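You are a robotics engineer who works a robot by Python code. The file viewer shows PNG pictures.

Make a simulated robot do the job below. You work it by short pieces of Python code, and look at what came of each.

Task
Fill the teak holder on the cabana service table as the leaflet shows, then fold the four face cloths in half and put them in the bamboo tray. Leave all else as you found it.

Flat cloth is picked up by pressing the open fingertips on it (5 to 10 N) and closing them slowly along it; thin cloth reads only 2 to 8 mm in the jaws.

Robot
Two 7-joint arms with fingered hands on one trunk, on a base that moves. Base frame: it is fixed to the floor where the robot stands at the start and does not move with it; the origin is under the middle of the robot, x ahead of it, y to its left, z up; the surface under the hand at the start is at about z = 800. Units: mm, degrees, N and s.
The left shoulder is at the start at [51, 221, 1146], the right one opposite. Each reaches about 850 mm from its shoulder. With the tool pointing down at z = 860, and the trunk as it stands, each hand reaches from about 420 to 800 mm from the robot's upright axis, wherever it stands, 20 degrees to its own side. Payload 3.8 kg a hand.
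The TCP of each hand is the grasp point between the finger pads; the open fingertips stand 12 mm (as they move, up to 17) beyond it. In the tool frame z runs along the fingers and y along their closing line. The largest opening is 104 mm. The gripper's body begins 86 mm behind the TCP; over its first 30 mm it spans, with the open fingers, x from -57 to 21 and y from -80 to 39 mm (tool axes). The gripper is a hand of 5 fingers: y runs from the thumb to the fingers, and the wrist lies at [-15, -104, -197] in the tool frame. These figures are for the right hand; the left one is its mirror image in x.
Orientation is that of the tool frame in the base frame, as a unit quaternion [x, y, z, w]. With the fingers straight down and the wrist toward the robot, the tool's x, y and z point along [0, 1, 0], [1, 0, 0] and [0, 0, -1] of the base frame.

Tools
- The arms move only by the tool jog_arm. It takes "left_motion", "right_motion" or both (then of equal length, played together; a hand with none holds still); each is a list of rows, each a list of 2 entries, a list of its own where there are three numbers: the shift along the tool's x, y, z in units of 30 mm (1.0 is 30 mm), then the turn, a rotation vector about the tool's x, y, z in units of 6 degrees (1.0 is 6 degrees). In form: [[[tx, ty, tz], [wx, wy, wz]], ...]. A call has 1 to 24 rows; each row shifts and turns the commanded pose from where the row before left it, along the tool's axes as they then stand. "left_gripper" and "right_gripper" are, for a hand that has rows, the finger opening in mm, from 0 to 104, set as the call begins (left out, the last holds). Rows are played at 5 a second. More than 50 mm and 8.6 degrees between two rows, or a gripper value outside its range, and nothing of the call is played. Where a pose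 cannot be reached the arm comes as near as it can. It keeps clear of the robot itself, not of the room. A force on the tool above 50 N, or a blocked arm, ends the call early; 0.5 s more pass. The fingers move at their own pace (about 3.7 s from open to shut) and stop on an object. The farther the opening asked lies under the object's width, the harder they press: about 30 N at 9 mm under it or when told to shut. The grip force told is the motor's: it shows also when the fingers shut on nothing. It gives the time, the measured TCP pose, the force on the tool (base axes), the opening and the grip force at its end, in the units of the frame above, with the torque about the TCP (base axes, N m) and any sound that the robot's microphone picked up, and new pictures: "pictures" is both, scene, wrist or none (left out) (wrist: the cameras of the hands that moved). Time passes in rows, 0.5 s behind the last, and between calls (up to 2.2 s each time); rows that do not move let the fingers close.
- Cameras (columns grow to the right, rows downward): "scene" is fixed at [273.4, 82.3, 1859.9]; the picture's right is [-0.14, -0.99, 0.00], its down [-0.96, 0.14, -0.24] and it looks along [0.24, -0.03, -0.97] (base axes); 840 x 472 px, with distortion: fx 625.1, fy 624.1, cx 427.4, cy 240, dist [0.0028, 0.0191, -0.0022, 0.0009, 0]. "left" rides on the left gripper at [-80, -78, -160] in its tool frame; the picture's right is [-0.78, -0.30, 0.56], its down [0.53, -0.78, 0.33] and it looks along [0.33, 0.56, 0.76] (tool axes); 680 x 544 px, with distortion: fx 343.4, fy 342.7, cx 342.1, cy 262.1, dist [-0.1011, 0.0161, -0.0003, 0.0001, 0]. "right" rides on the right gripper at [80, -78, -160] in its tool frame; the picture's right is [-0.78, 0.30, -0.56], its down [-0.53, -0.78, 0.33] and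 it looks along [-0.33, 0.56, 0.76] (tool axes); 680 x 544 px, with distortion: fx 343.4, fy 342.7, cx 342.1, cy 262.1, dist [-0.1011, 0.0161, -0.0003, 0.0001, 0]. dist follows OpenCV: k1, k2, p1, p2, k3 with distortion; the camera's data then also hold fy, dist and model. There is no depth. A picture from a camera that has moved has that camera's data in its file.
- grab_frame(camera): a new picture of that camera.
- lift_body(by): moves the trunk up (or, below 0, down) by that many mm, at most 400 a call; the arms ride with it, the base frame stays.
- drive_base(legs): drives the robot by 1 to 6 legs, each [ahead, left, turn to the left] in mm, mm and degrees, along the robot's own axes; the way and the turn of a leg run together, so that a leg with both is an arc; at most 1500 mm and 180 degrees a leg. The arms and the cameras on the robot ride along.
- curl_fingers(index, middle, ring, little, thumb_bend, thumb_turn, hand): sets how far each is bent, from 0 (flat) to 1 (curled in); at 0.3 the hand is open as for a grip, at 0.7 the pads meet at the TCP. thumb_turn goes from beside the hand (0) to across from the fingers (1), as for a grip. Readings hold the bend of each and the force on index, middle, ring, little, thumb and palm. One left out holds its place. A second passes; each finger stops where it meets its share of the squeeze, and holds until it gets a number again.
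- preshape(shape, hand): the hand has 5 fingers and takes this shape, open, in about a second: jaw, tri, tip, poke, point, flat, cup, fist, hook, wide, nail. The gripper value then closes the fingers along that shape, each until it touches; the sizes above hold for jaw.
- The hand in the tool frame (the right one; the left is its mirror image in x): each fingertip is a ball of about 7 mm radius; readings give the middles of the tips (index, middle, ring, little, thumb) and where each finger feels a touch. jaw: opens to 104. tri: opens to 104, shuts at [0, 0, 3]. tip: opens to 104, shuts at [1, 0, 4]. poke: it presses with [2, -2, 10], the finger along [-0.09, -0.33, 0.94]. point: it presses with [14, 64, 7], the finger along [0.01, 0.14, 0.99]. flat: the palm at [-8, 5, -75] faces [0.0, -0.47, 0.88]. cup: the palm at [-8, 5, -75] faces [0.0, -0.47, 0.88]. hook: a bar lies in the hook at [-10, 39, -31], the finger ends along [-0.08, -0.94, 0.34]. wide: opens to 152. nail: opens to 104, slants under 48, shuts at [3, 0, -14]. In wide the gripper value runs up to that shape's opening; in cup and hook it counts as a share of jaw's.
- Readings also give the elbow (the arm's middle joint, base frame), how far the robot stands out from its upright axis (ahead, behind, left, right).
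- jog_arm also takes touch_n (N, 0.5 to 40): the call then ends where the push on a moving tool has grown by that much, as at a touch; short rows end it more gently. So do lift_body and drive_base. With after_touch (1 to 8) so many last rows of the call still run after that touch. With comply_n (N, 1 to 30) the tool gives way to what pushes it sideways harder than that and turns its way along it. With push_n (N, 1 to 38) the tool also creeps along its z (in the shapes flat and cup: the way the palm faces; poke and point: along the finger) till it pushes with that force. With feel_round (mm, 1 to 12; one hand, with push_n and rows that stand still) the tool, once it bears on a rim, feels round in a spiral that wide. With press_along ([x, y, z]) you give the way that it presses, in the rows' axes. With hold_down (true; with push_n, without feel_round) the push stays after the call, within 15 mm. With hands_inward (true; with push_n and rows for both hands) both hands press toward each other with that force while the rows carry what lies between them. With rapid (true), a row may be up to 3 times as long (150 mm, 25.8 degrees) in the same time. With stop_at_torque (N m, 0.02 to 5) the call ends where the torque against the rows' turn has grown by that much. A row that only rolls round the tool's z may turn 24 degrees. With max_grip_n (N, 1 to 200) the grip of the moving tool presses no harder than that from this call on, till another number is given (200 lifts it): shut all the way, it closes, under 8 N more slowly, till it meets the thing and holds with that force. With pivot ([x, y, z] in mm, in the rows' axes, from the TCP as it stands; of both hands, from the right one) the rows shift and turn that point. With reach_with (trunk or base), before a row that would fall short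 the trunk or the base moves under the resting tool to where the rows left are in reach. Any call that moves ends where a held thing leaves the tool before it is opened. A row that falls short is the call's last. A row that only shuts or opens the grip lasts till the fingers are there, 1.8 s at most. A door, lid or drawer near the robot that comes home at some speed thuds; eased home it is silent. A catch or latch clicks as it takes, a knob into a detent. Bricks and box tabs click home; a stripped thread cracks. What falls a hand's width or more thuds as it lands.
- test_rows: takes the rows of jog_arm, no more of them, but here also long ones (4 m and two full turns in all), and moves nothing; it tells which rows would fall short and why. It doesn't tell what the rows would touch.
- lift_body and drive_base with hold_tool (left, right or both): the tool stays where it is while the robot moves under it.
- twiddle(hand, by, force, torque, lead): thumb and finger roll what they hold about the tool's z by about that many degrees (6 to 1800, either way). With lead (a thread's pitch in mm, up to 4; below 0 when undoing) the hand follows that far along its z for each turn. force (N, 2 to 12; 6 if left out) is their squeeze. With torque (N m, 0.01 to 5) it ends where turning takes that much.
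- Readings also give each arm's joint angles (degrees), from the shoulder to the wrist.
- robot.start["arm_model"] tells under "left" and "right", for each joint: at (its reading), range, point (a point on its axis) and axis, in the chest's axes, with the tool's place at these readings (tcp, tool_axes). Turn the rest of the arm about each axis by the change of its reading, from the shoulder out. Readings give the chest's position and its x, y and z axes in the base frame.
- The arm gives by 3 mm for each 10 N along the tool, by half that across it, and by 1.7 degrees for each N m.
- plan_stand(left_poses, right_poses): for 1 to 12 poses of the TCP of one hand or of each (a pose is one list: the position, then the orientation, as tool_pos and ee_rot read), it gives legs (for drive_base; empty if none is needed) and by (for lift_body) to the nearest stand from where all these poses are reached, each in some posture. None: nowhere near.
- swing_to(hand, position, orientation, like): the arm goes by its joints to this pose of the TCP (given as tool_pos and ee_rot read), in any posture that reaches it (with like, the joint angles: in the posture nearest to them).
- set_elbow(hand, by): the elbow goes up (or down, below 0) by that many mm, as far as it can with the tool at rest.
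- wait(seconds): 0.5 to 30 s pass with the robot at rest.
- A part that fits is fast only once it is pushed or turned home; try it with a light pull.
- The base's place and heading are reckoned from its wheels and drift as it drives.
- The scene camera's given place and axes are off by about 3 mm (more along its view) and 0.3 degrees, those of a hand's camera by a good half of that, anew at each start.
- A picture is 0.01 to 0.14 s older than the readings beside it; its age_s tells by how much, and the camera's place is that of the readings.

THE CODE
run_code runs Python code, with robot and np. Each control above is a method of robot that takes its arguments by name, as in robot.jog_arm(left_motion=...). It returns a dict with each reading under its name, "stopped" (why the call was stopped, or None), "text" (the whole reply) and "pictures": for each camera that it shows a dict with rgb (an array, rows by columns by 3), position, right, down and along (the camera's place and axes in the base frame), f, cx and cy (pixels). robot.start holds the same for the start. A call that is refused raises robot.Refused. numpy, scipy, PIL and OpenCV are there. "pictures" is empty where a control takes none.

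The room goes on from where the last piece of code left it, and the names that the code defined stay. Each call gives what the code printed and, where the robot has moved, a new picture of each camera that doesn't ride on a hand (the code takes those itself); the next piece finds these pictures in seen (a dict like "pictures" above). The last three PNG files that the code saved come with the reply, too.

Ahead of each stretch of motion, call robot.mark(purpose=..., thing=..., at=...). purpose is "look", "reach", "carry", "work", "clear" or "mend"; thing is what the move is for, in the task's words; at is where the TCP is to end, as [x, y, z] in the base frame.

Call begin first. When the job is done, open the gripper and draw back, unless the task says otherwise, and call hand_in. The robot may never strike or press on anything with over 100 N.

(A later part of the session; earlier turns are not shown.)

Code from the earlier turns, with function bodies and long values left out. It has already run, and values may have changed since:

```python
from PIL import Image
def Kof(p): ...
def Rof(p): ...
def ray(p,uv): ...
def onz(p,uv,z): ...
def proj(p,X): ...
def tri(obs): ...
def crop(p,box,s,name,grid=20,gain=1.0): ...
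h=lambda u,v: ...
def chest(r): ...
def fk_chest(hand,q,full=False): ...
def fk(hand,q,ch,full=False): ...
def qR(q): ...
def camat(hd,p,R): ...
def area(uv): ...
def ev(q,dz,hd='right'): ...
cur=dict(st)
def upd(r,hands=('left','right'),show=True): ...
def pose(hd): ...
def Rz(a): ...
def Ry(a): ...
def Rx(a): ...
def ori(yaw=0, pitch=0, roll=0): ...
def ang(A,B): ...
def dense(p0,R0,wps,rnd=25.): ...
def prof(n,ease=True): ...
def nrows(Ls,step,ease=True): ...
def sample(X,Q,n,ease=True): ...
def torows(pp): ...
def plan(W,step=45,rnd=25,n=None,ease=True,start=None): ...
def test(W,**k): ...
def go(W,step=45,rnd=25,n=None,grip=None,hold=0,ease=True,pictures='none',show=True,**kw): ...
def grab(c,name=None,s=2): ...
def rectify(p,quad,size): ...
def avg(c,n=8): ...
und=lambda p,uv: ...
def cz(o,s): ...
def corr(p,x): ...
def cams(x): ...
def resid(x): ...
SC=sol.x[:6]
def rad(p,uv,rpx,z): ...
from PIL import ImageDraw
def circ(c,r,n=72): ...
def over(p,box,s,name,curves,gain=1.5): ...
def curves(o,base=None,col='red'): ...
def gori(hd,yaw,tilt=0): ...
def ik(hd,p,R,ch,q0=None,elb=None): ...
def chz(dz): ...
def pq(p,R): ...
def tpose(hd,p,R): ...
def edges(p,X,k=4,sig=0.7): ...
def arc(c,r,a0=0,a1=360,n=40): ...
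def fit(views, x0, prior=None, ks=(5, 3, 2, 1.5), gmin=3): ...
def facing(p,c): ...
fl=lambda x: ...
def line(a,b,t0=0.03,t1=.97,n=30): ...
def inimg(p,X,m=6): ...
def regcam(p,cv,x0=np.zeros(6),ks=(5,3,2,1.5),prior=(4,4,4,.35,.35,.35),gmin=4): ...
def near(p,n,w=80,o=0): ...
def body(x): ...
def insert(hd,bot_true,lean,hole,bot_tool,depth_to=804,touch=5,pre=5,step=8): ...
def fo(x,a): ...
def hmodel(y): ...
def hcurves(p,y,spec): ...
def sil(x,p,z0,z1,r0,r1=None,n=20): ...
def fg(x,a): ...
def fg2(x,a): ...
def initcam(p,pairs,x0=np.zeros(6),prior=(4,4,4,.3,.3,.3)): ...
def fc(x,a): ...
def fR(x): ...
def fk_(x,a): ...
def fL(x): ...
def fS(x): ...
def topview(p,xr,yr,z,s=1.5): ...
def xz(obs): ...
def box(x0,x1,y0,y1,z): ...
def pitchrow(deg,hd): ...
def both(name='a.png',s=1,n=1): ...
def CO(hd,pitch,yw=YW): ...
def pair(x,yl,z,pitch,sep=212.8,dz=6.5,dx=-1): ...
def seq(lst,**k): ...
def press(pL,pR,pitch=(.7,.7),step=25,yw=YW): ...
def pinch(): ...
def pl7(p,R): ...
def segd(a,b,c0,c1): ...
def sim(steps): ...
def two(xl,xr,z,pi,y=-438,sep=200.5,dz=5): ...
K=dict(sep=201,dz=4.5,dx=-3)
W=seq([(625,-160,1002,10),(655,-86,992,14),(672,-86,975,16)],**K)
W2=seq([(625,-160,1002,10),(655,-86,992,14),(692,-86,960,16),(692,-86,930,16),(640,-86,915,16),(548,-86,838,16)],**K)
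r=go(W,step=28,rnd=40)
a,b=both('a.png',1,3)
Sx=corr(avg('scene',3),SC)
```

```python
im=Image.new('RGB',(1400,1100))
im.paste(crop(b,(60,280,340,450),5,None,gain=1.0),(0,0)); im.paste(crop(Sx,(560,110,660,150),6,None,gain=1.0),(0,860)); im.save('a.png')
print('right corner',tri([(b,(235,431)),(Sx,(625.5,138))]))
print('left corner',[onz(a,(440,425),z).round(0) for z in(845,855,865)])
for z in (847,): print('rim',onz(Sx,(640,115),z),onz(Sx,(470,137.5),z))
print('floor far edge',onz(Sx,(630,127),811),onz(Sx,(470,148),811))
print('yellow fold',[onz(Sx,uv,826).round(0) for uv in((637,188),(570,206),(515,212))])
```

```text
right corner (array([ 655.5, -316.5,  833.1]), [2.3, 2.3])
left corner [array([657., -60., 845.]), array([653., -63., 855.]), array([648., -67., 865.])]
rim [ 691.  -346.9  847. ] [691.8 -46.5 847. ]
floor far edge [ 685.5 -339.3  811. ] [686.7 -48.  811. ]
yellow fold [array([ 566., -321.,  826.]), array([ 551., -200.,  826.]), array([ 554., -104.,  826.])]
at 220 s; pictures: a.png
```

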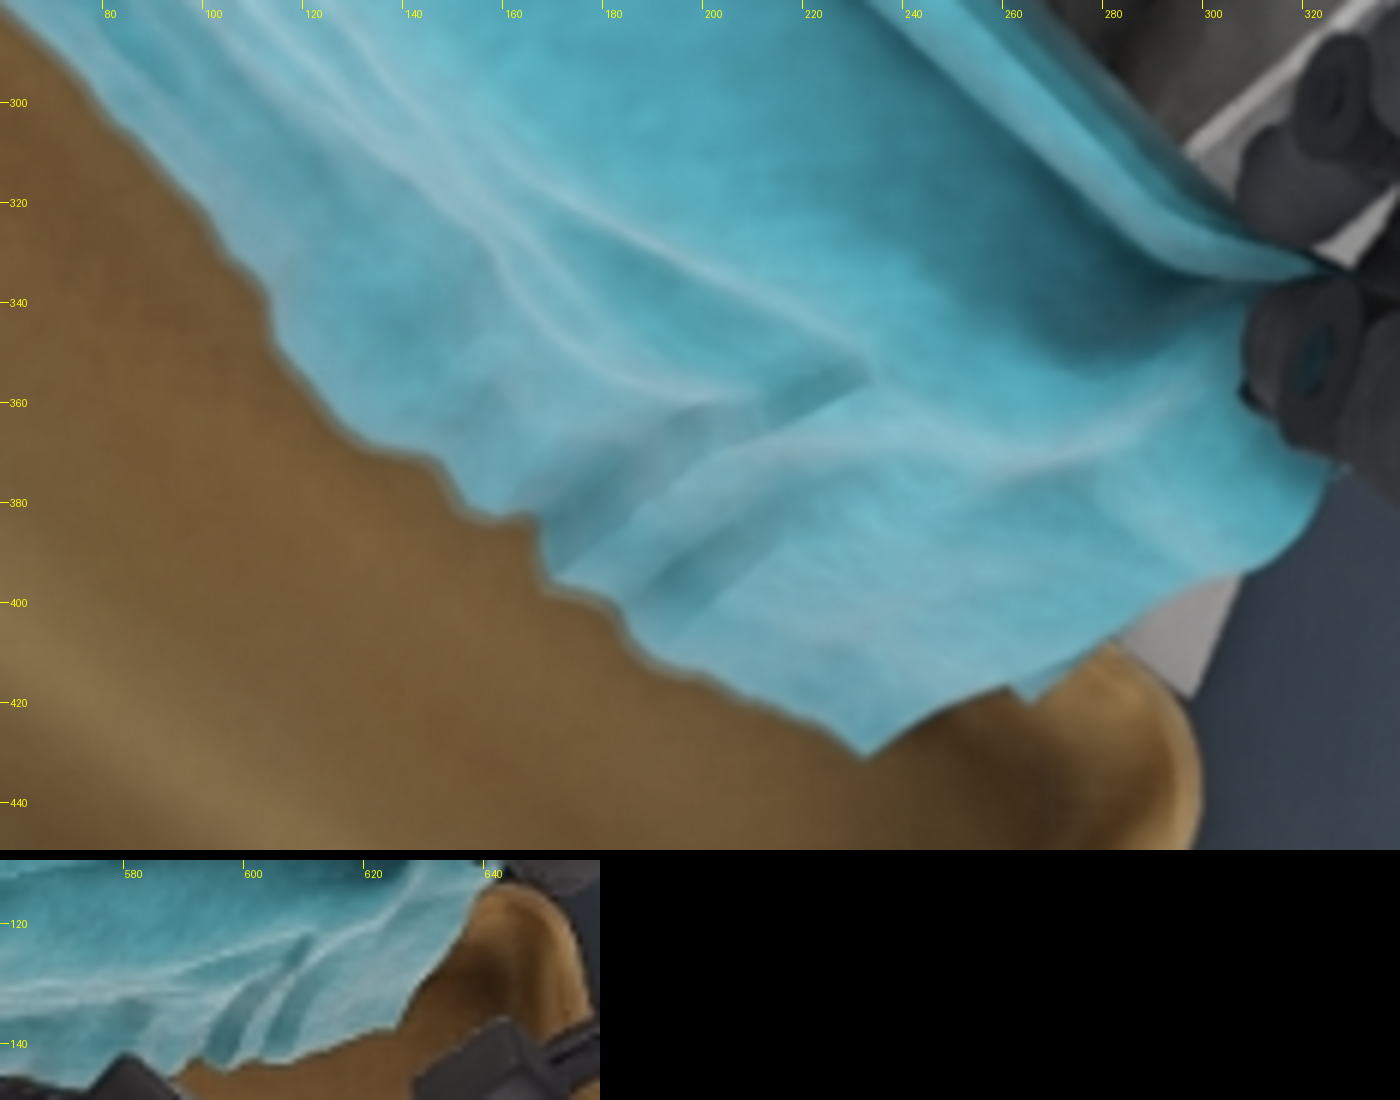

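```python
robot.mark(purpose='work',thing='teal face cloth',at=[553,-86,843])
r=go(seq([(686,-86,958,16),(685,-86,938,16),(642,-86,923,16)],**K),step=14,rnd=10)
a,b=both('a.png',1,3); Sx=corr(avg('scene',3),SC)
crop(Sx,(430,50,730,310),4.5,'b.png',gain=1.3)
```

```text
t 222.7 stopped: None | base [-2.3, -378.0, 0.3] chest [-9.7, -375.9, 1207.9]
  left {'tool_pos': [642.3, -86.5, 922.8], 'contact_force': [0.2, -1.0, 0.0], 'moment': [0.01, 0.05, 0.01], 'opening': 0.0, 'finger_force': 14.2, 'finger forces': [0.0, 0.1, 0.0, 0.1, 0.0, 0.0], 'joint angles': [75.7, 58.5, -83.6, 87.4, 50.0, -32.5, 34.9]}
  right {'tool_pos': [638.8, -286.8, 928.1], 'contact_force': [-0.2, 0.5, 0.0], 'moment': [0.03, -0.01, -0.01], 'opening': 0.0, 'finger_force': 26.5, 'finger forces': [0.0, 0.1, 0.0, 0.0, 0.0, 0.0], 'joint angles': [68.2, 4.5, -71.3, 68.6, 16.2, -61.8, 55.2]}
at 223 s; pictures: scene, a.png, b.png
```

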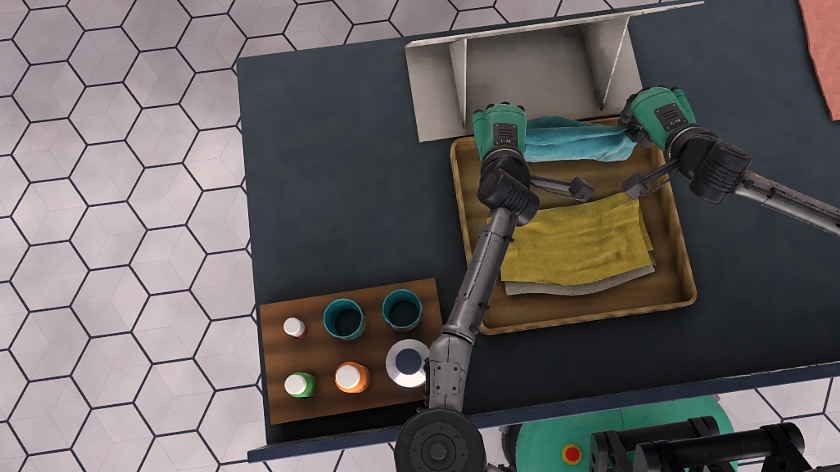

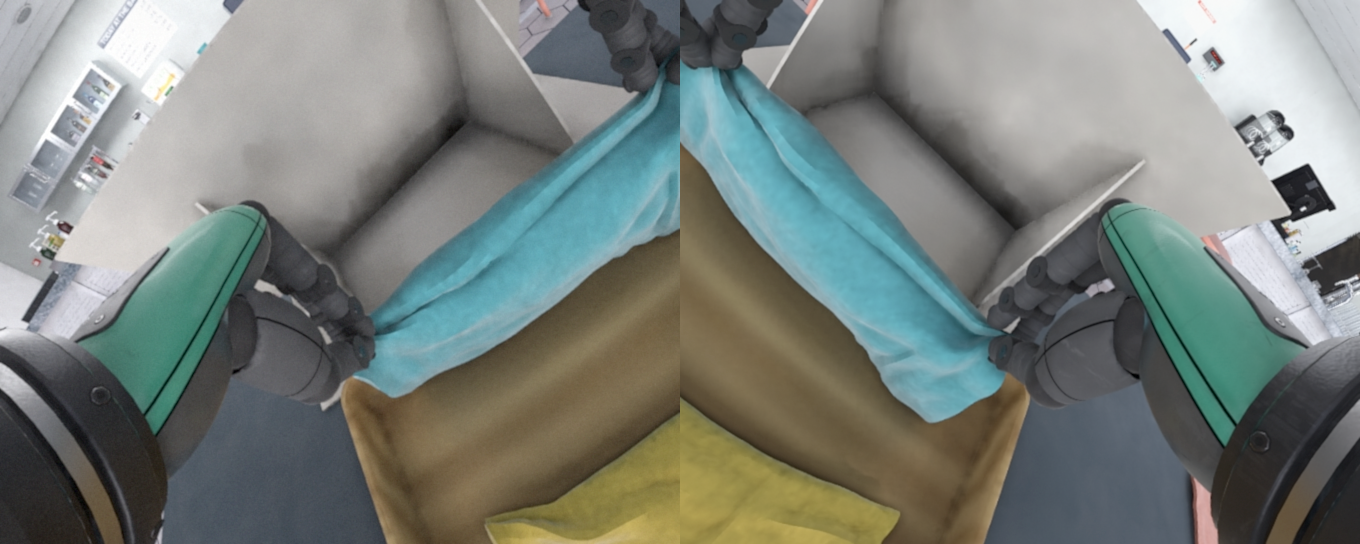

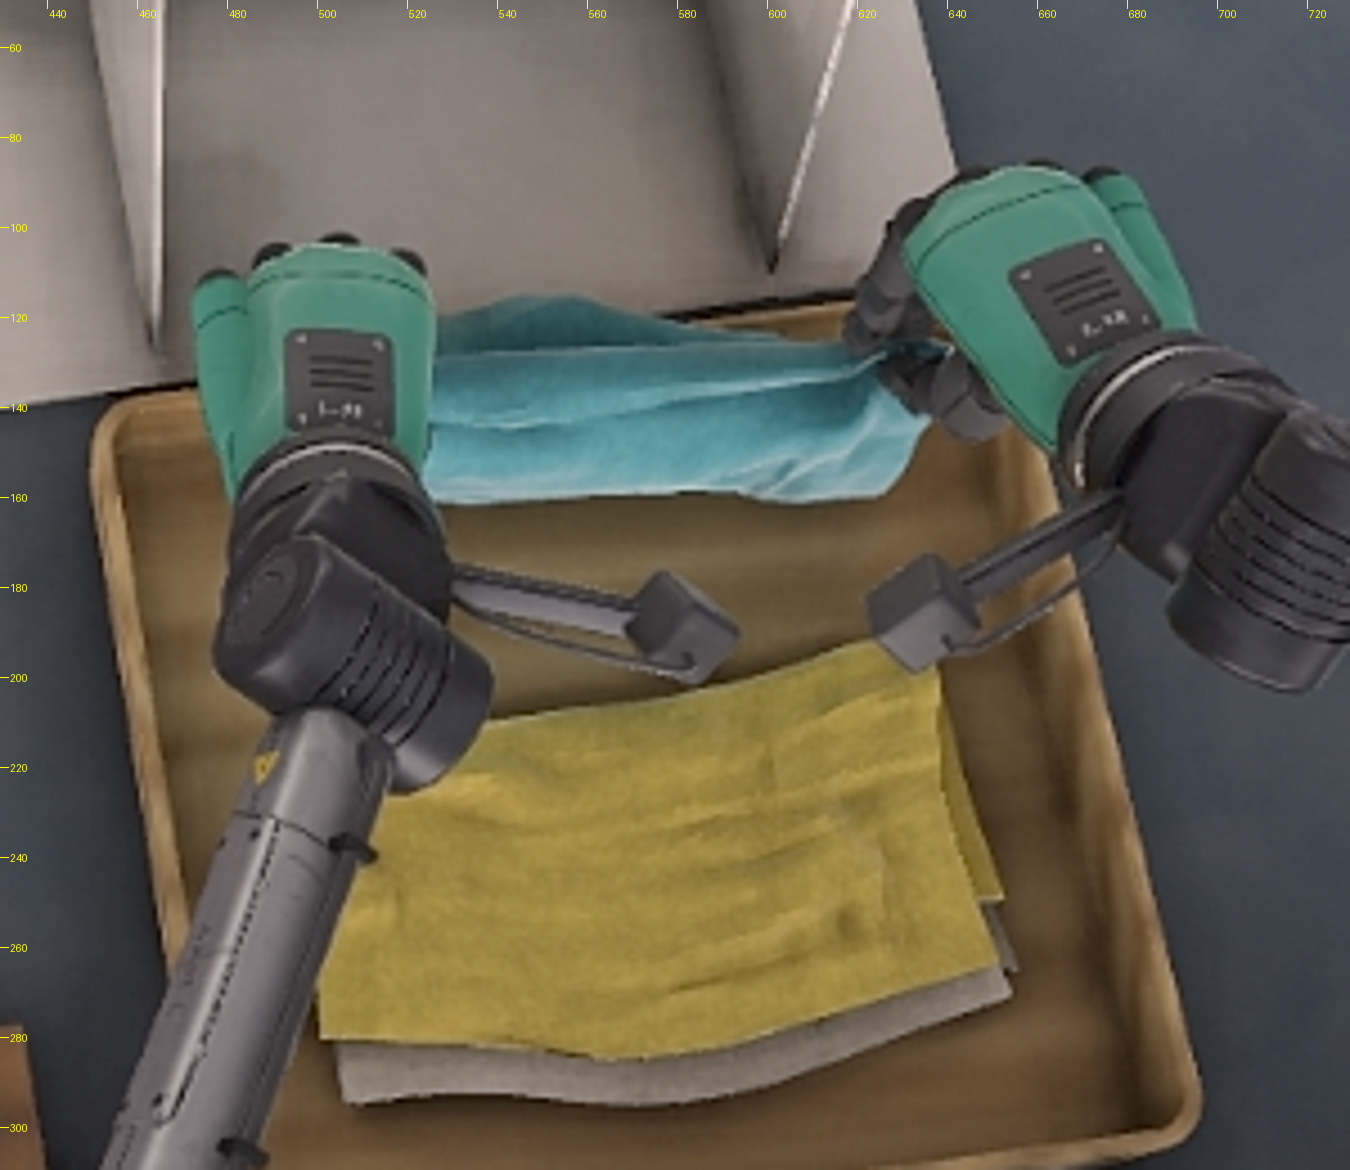

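```python
r=go(seq([(600,-86,895,16),(565,-86,862,14)],**K),step=14,rnd=20)
a,b=both('a.png',1,3); Sx=corr(avg('scene',3),SC)
crop(Sx,(430,50,730,310),4.5,'b.png',gain=1.3); print(cur['left_elbow'])
```

```text
t 225.1 stopped: None | base [-2.3, -378.0, 0.3] chest [-9.8, -375.9, 1208.1]
  left {'tool_pos': [565.6, -85.9, 862.1], 'contact_force': [0.2, -1.3, 0.2], 'moment': [-0.01, 0.07, -0.01], 'opening': 0.0, 'finger_force': 13.9, 'finger forces': [0.0, 0.0, 0.0, 0.0, 0.0, 0.1], 'joint angles': [65.8, 67.4, -84.1, 100.7, 33.2, -30.4, 50.7]}
  right {'tool_pos': [561.7, -286.5, 866.9], 'contact_force': [-0.3, 0.7, 0.0], 'moment': [0.06, -0.04, 0.01], 'opening': 0.0, 'finger_force': 25.8, 'finger forces': [0.1, 0.1, 0.0, 0.0, 0.0, 0.1], 'joint angles': [59.4, 10.0, -76.0, 83.0, 8.5, -67.9, 64.0]}
[151.0, 104.1, 1140.0]
at 225 s; pictures: scene, a.png, b.png
```

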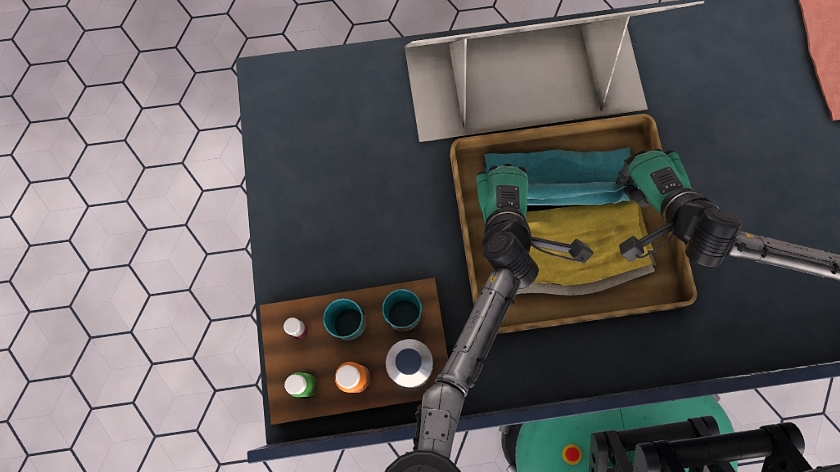

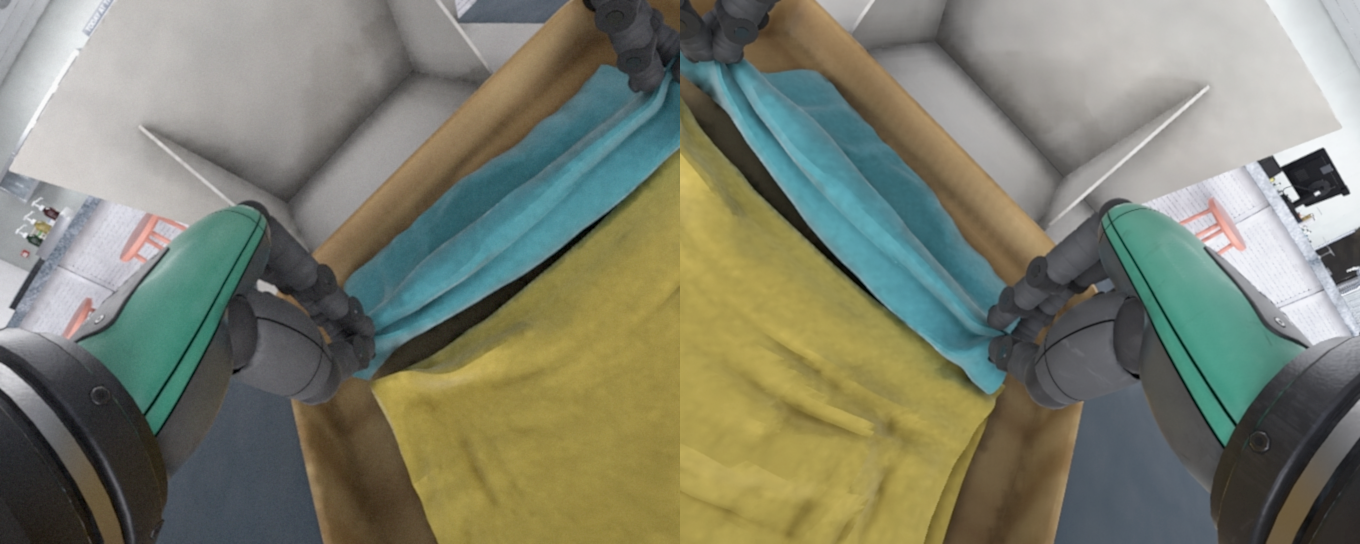

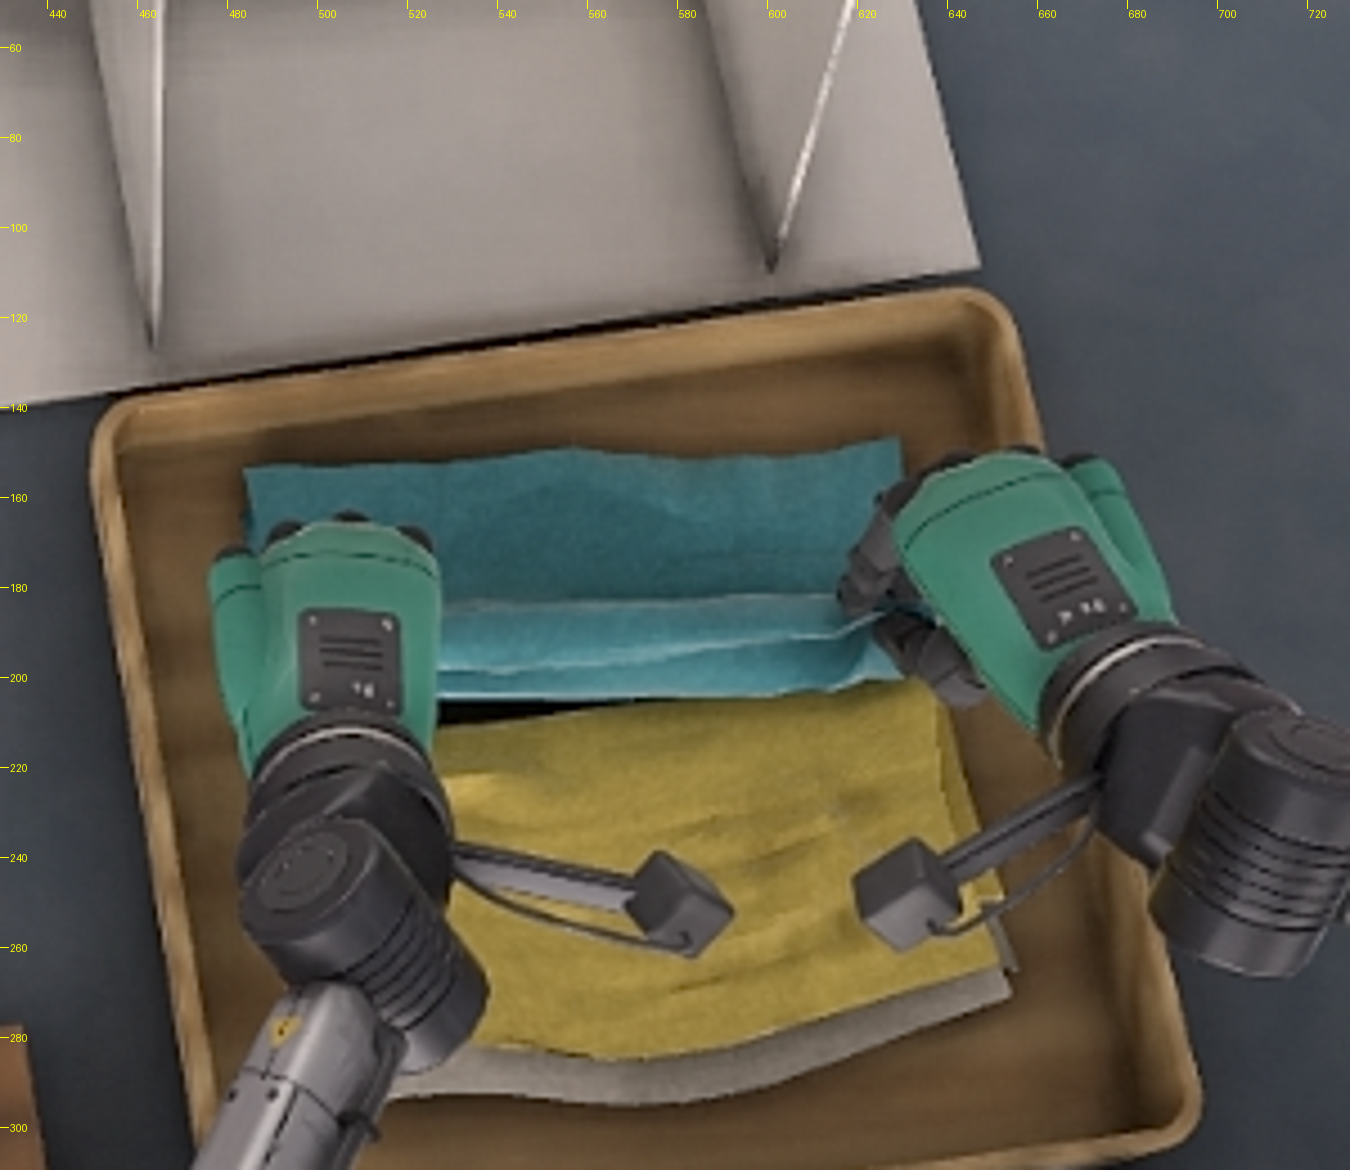

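```python
r=go(seq([(548,-86,854,14),(538,-86,846,14)],**K),step=10,rnd=10)
a,b=both('a.png',1,3); Sx=corr(avg('scene',3),SC)
crop(Sx,(430,50,730,310),4.5,'b.png',gain=1.3); print(cur['left_elbow'])
```

```text
t 226.4 stopped: None | base [-2.3, -378.0, 0.3] chest [-9.8, -375.9, 1208.1]
  left {'tool_pos': [537.6, -85.6, 846.1], 'contact_force': [0.5, -1.4, -0.1], 'moment': [-0.06, 0.03, -0.04], 'opening': 0.0, 'finger_force': 14.0, 'finger forces': [0.1, 0.0, 0.0, 0.0, 0.1, 0.0], 'joint angles': [61.2, 70.5, -83.1, 105.1, 26.0, -29.8, 56.2]}
  right {'tool_pos': [535.7, -287.9, 851.0], 'contact_force': [0.6, 1.1, 0.5], 'moment': [0.07, 0.01, 0.03], 'opening': 0.0, 'finger_force': 25.9, 'finger forces': [0.0, 0.0, 0.0, 0.1, 0.0, 0.0], 'joint angles': [56.4, 11.6, -77.1, 87.3, 5.8, -69.7, 66.3]}
[134.2, 111.2, 1139.1]
at 227 s; pictures: scene, a.png, b.png
```

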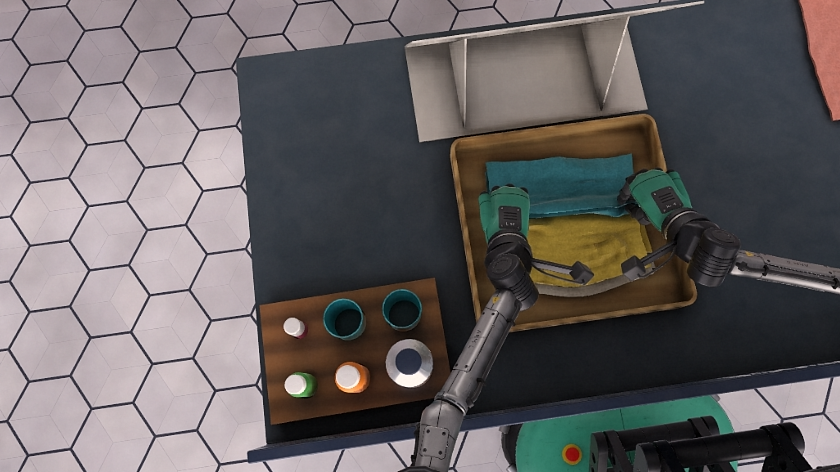

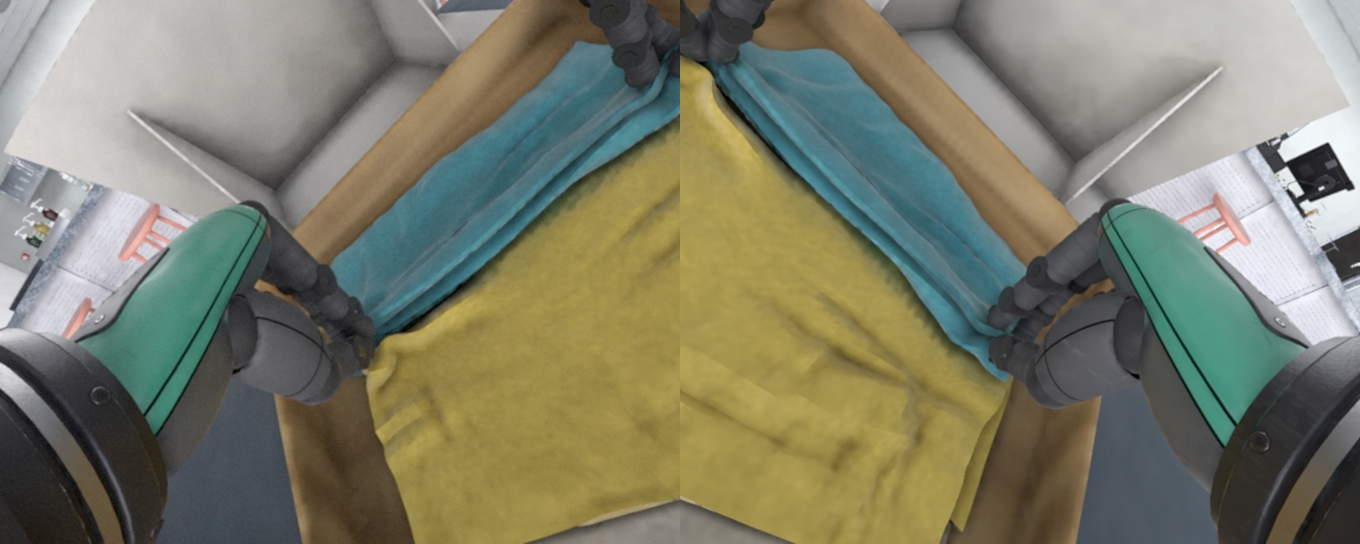

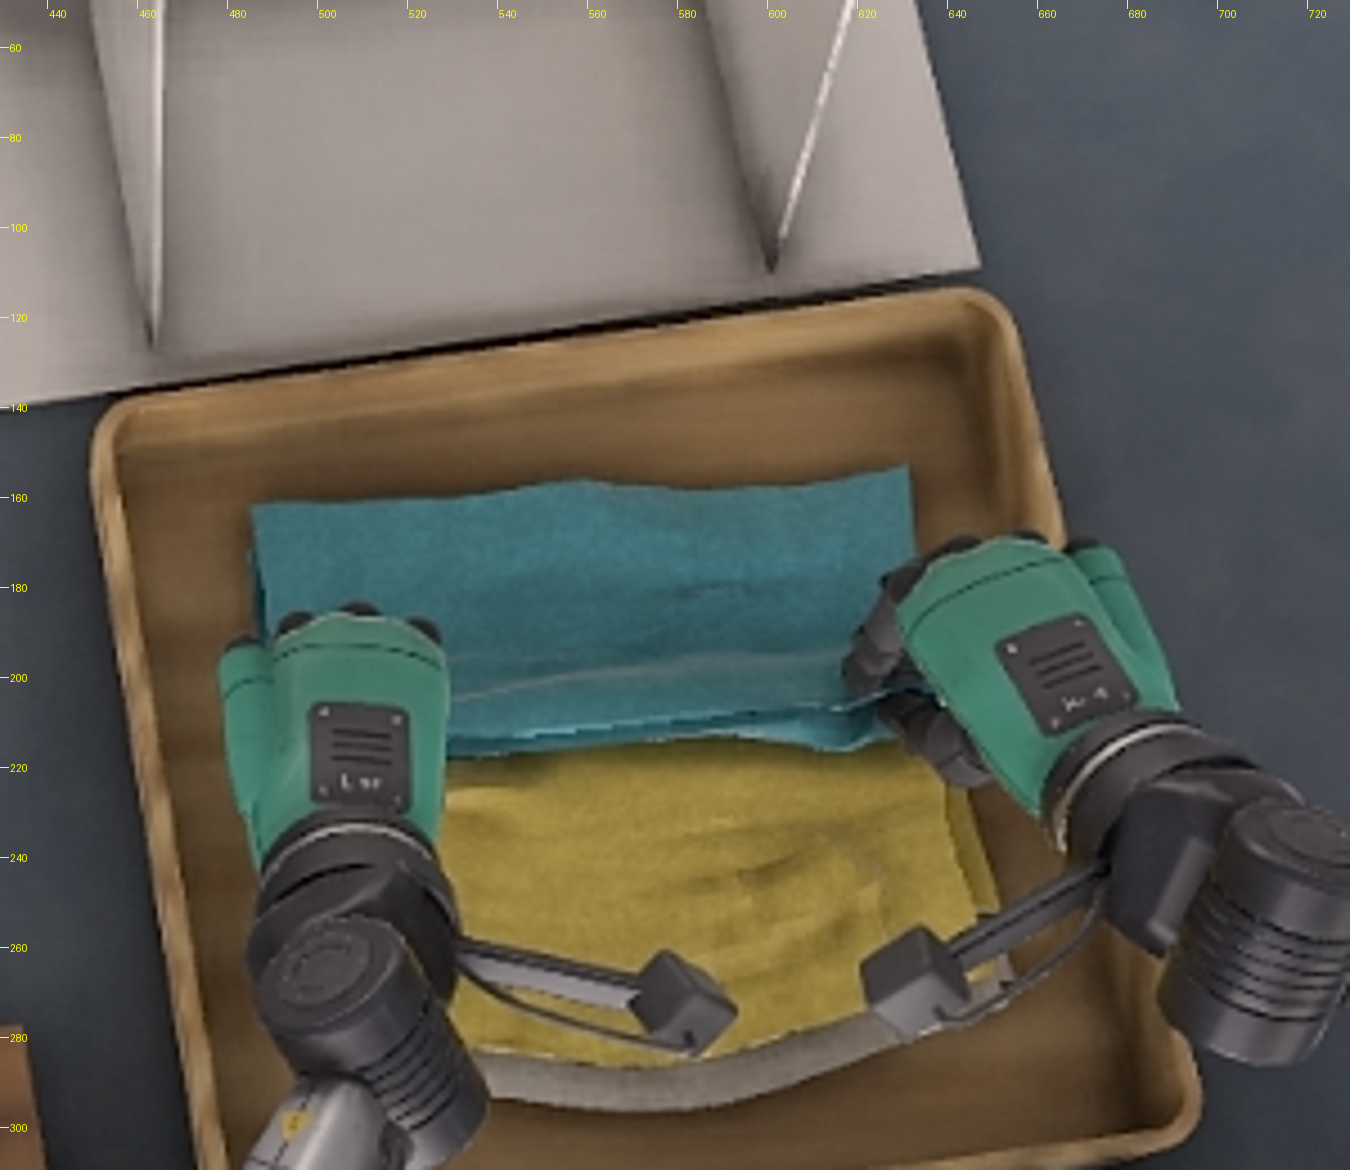

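```python
pl,Rl=pose('left'); pr,Rr=pose('right')
robot.mark(purpose='clear',thing='teal face cloth',at=[545,-87,852])
r=go({'left':[(pl+[7,-1.5,5],Rl)],'right':[(pr+[7,1.5,5],Rr)]},n=3,grip={'left':20,'right':20},hold=2,max_grip_n=20)
both('a.png',1,3)
crop(corr(grab('scene'),SC),(430,100,730,360),4.5,'b.png',gain=1.3)
```

```text
t 227.7 stopped: None | base [-2.3, -378.0, 0.3] chest [-9.8, -375.9, 1208.1]
  left {'tool_pos': [545.3, -87.1, 850.5], 'contact_force': [0.2, -0.1, 0.3], 'moment': [0.0, 0.05, 0.0], 'opening': 20.2, 'finger_force': 0.1, 'finger forces': [0.0, 0.0, 0.0, 0.0, 0.0, 0.0], 'joint angles': [62.3, 69.5, -83.1, 104.0, 28.0, -30.3, 54.4]}
  right {'tool_pos': [542.2, -286.7, 855.7], 'contact_force': [-0.2, -0.5, 0.1], 'moment': [0.05, -0.01, 0.02], 'opening': 19.1, 'finger_force': 0.0, 'finger forces': [0.1, 0.0, 0.1, 0.0, 0.1, 0.0], 'joint angles': [57.1, 11.0, -76.5, 86.2, 6.7, -69.4, 65.4]}
at 228 s; pictures: scene, a.png, b.png
```

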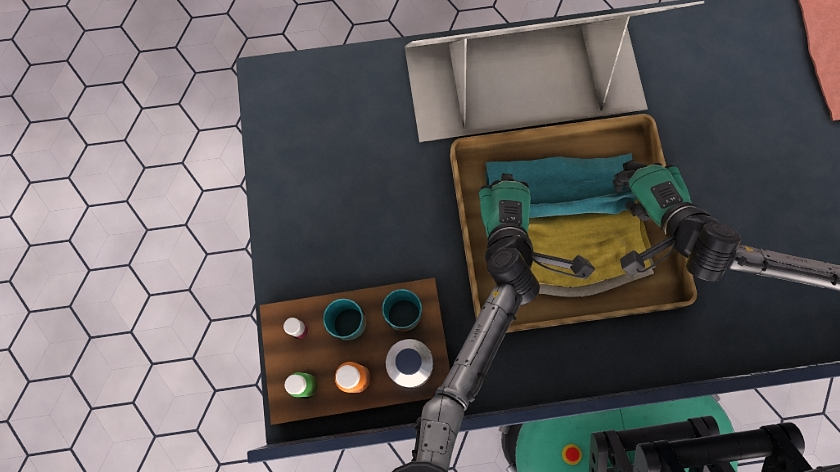

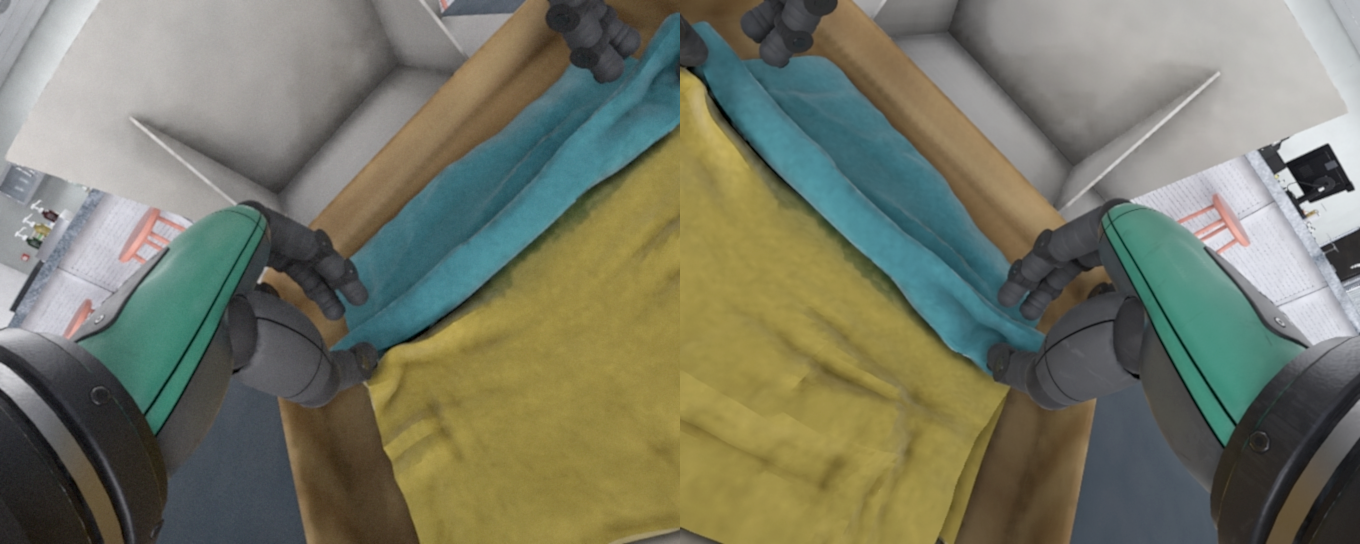

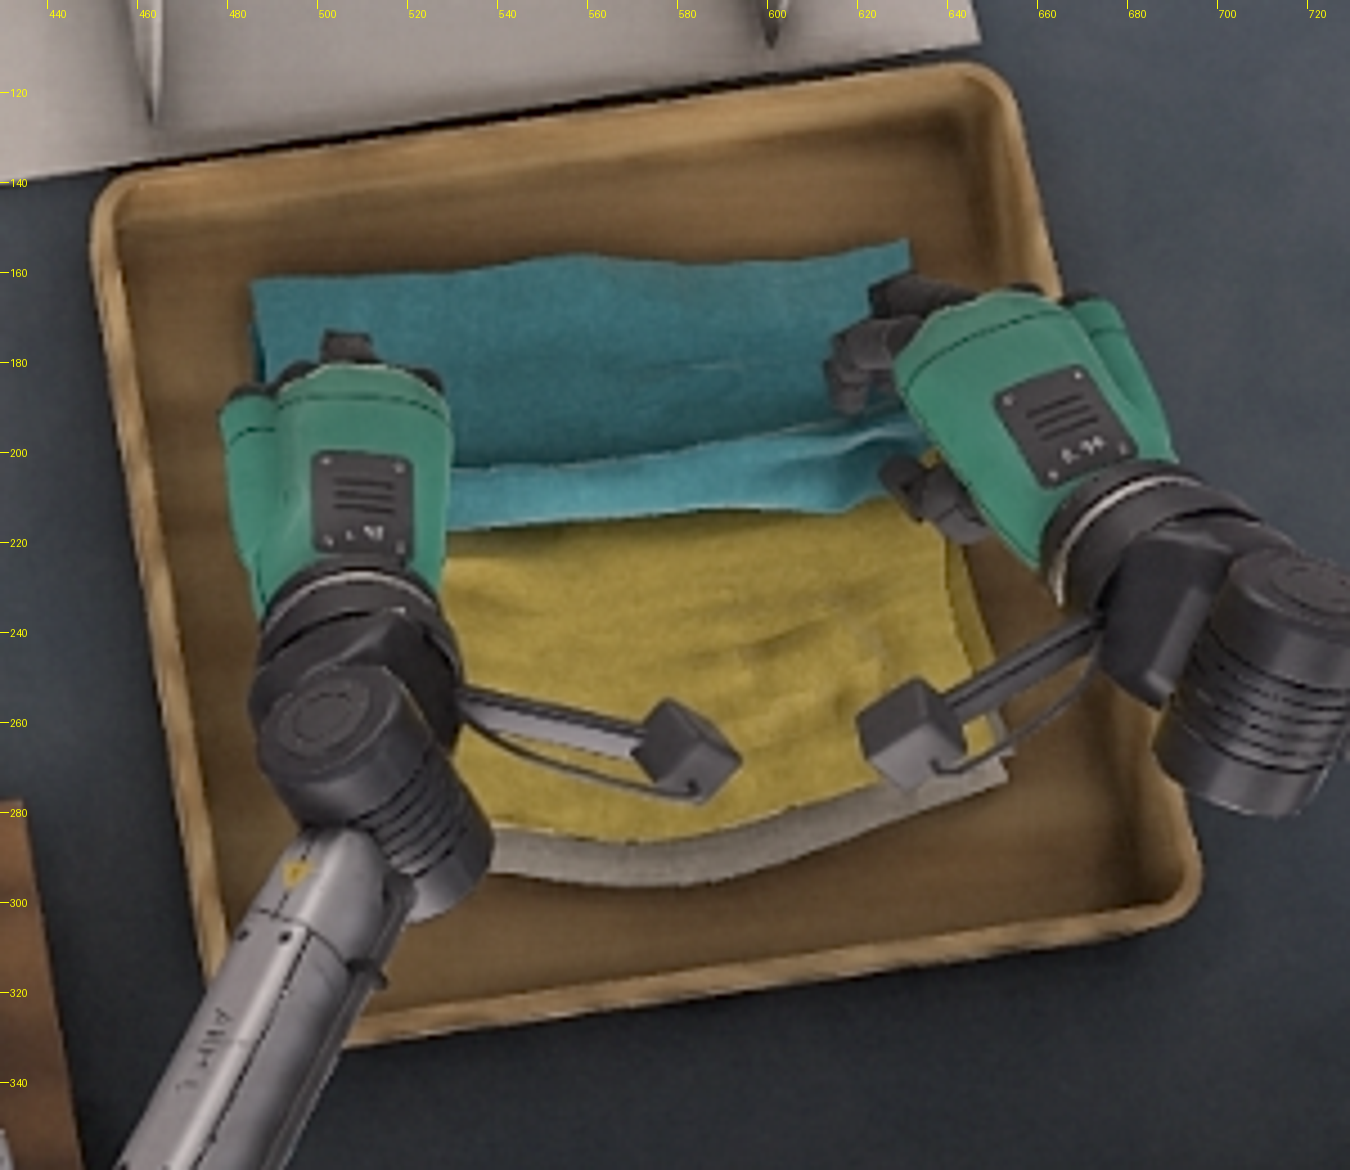

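```python
a=avg('left',4); b=avg('right',4); Sx=corr(avg('scene',4),SC)
im=Image.new('RGB',(1500,1290))
for j,z in enumerate((820,835,850)):
    for i,(p,dz) in enumerate(((a,-5),(b,3),(Sx,0))):
        t=topview(p,(440,700),(-340,-40),z+dz,1.62); ImageDraw.Draw(t).text((200,400),f'z={z}',fill='white'); im.paste(t,(i*500,j*430))
im=Image.fromarray((255*(np.asarray(im)/255.)**.7).astype(np.uint8)); im.save('a.png')
```

```text
at 228 s; pictures: a.png
```

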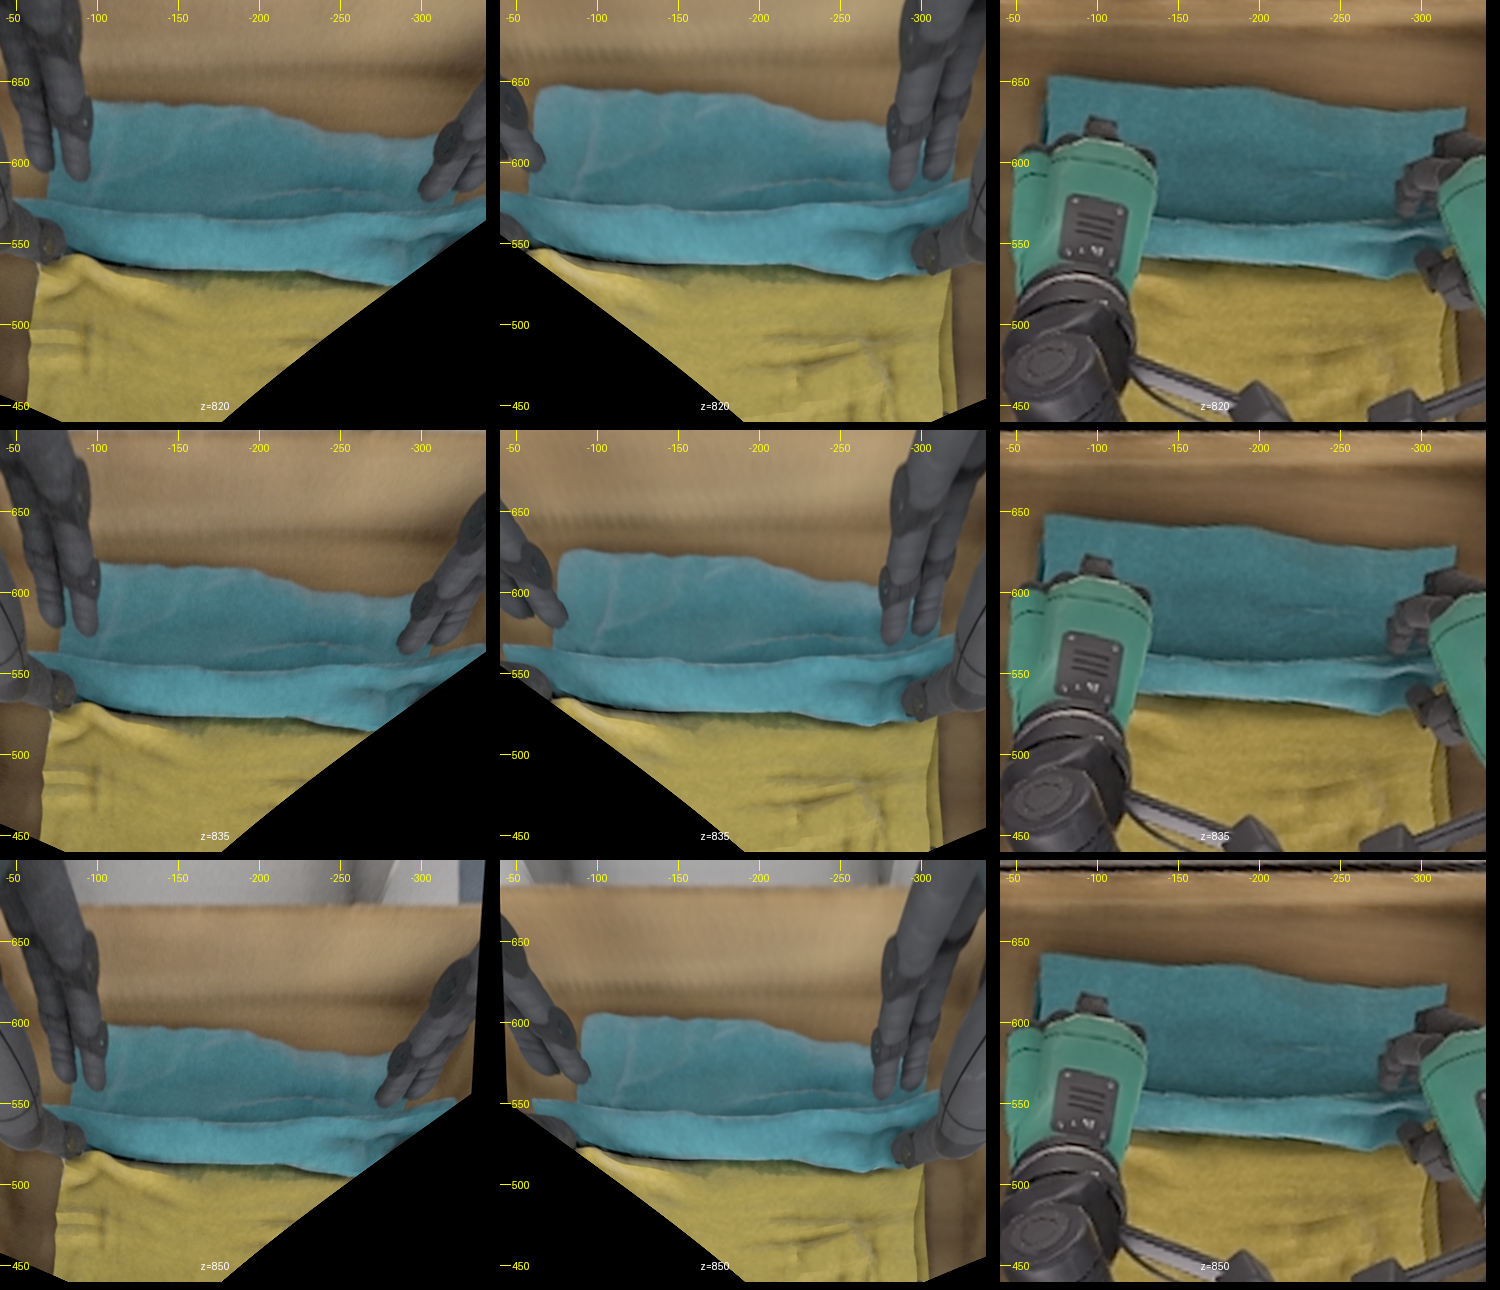

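```python
Rr0=CO('right',0); pc=dict(b); pc['position']=np.array([640.7,-647.5,972.4])+Rr0@np.array([80,-78,-160.])
pc['right'],pc['down'],pc['along']=Rr0@np.array([-0.78,0.30,-0.56]),Rr0@np.array([-0.53,-0.78,0.33]),Rr0@np.array([-0.33,0.56,0.76])
print('white thing',onz(pc,(482,508),0).round(0),onz(pc,(530,525),0).round(0))
pl,Rl=pose('left'); pr,Rr=pose('right')
T=pair(640,-273,965,0,sep=207,dz=5,dx=-3)
W={'left':[(pl+[0,0,55],Rl),T['left']],'right':[(pr+[0,0,55],Rr),T['right']]}
test(W,step=35)
robot.mark(purpose='clear',thing='teal face cloth',at=[640,-273,965])
r=go(W,step=35)
print(cur['left_elbow'],cur['right_elbow'])
crop(corr(avg('scene',4),SC),(430,100,730,360),4.5,'b.png',gain=1.3)
a,b=both('a.png',1,3)
```

```text
white thing [ 1007. -2114.     0.] [ 1096. -2525.     0.]
10 rows: every row is in reach
left fingertips at the last pose, as now bent (base frame): [[655.0, -285.0, 962.0], [659.0, -267.0, 961.0], [639.0, -246.0, 1022.0], [640.0, -235.0, 1027.0], [622.0, -268.0, 963.0]]
right fingertips at the last pose, as now bent (base frame): [[652.0, -469.0, 965.0], [656.0, -485.0, 965.0], [635.0, -506.0, 1024.0], [636.0, -517.0, 1031.0], [619.0, -484.0, 966.0]]
t 230.7 stopped: None | base [-2.3, -378.0, 0.3] chest [-9.6, -376.1, 1207.6]
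  left {'tool_pos': [640.1, -272.6, 965.0], 'contact_force': [-0.1, 0.0, 0.0], 'moment': [-0.01, -0.01, 0.0], 'opening': 20.2, 'finger_force': 0.1, 'finger forces': [0.0, 0.0, 0.0, 0.1, 0.0, 0.0], 'joint angles': [84.8, 31.9, -82.0, 78.0, 58.7, -60.6, 39.2]}
  right {'tool_pos': [637.0, -479.9, 969.2], 'contact_force': [0.0, -0.3, -0.3], 'moment': [0.06, -0.03, 0.01], 'opening': 19.1, 'finger_force': 0.0, 'finger forces': [0.0, 0.0, 0.0, 0.0, 0.0, 0.0], 'joint angles': [70.4, 29.0, -59.7, 79.8, 46.4, -70.4, 31.8]}
[289.0, -24.2, 1163.1] [281.0, -714.9, 1107.0]
at 231 s; pictures: scene, b.png, a.png
```

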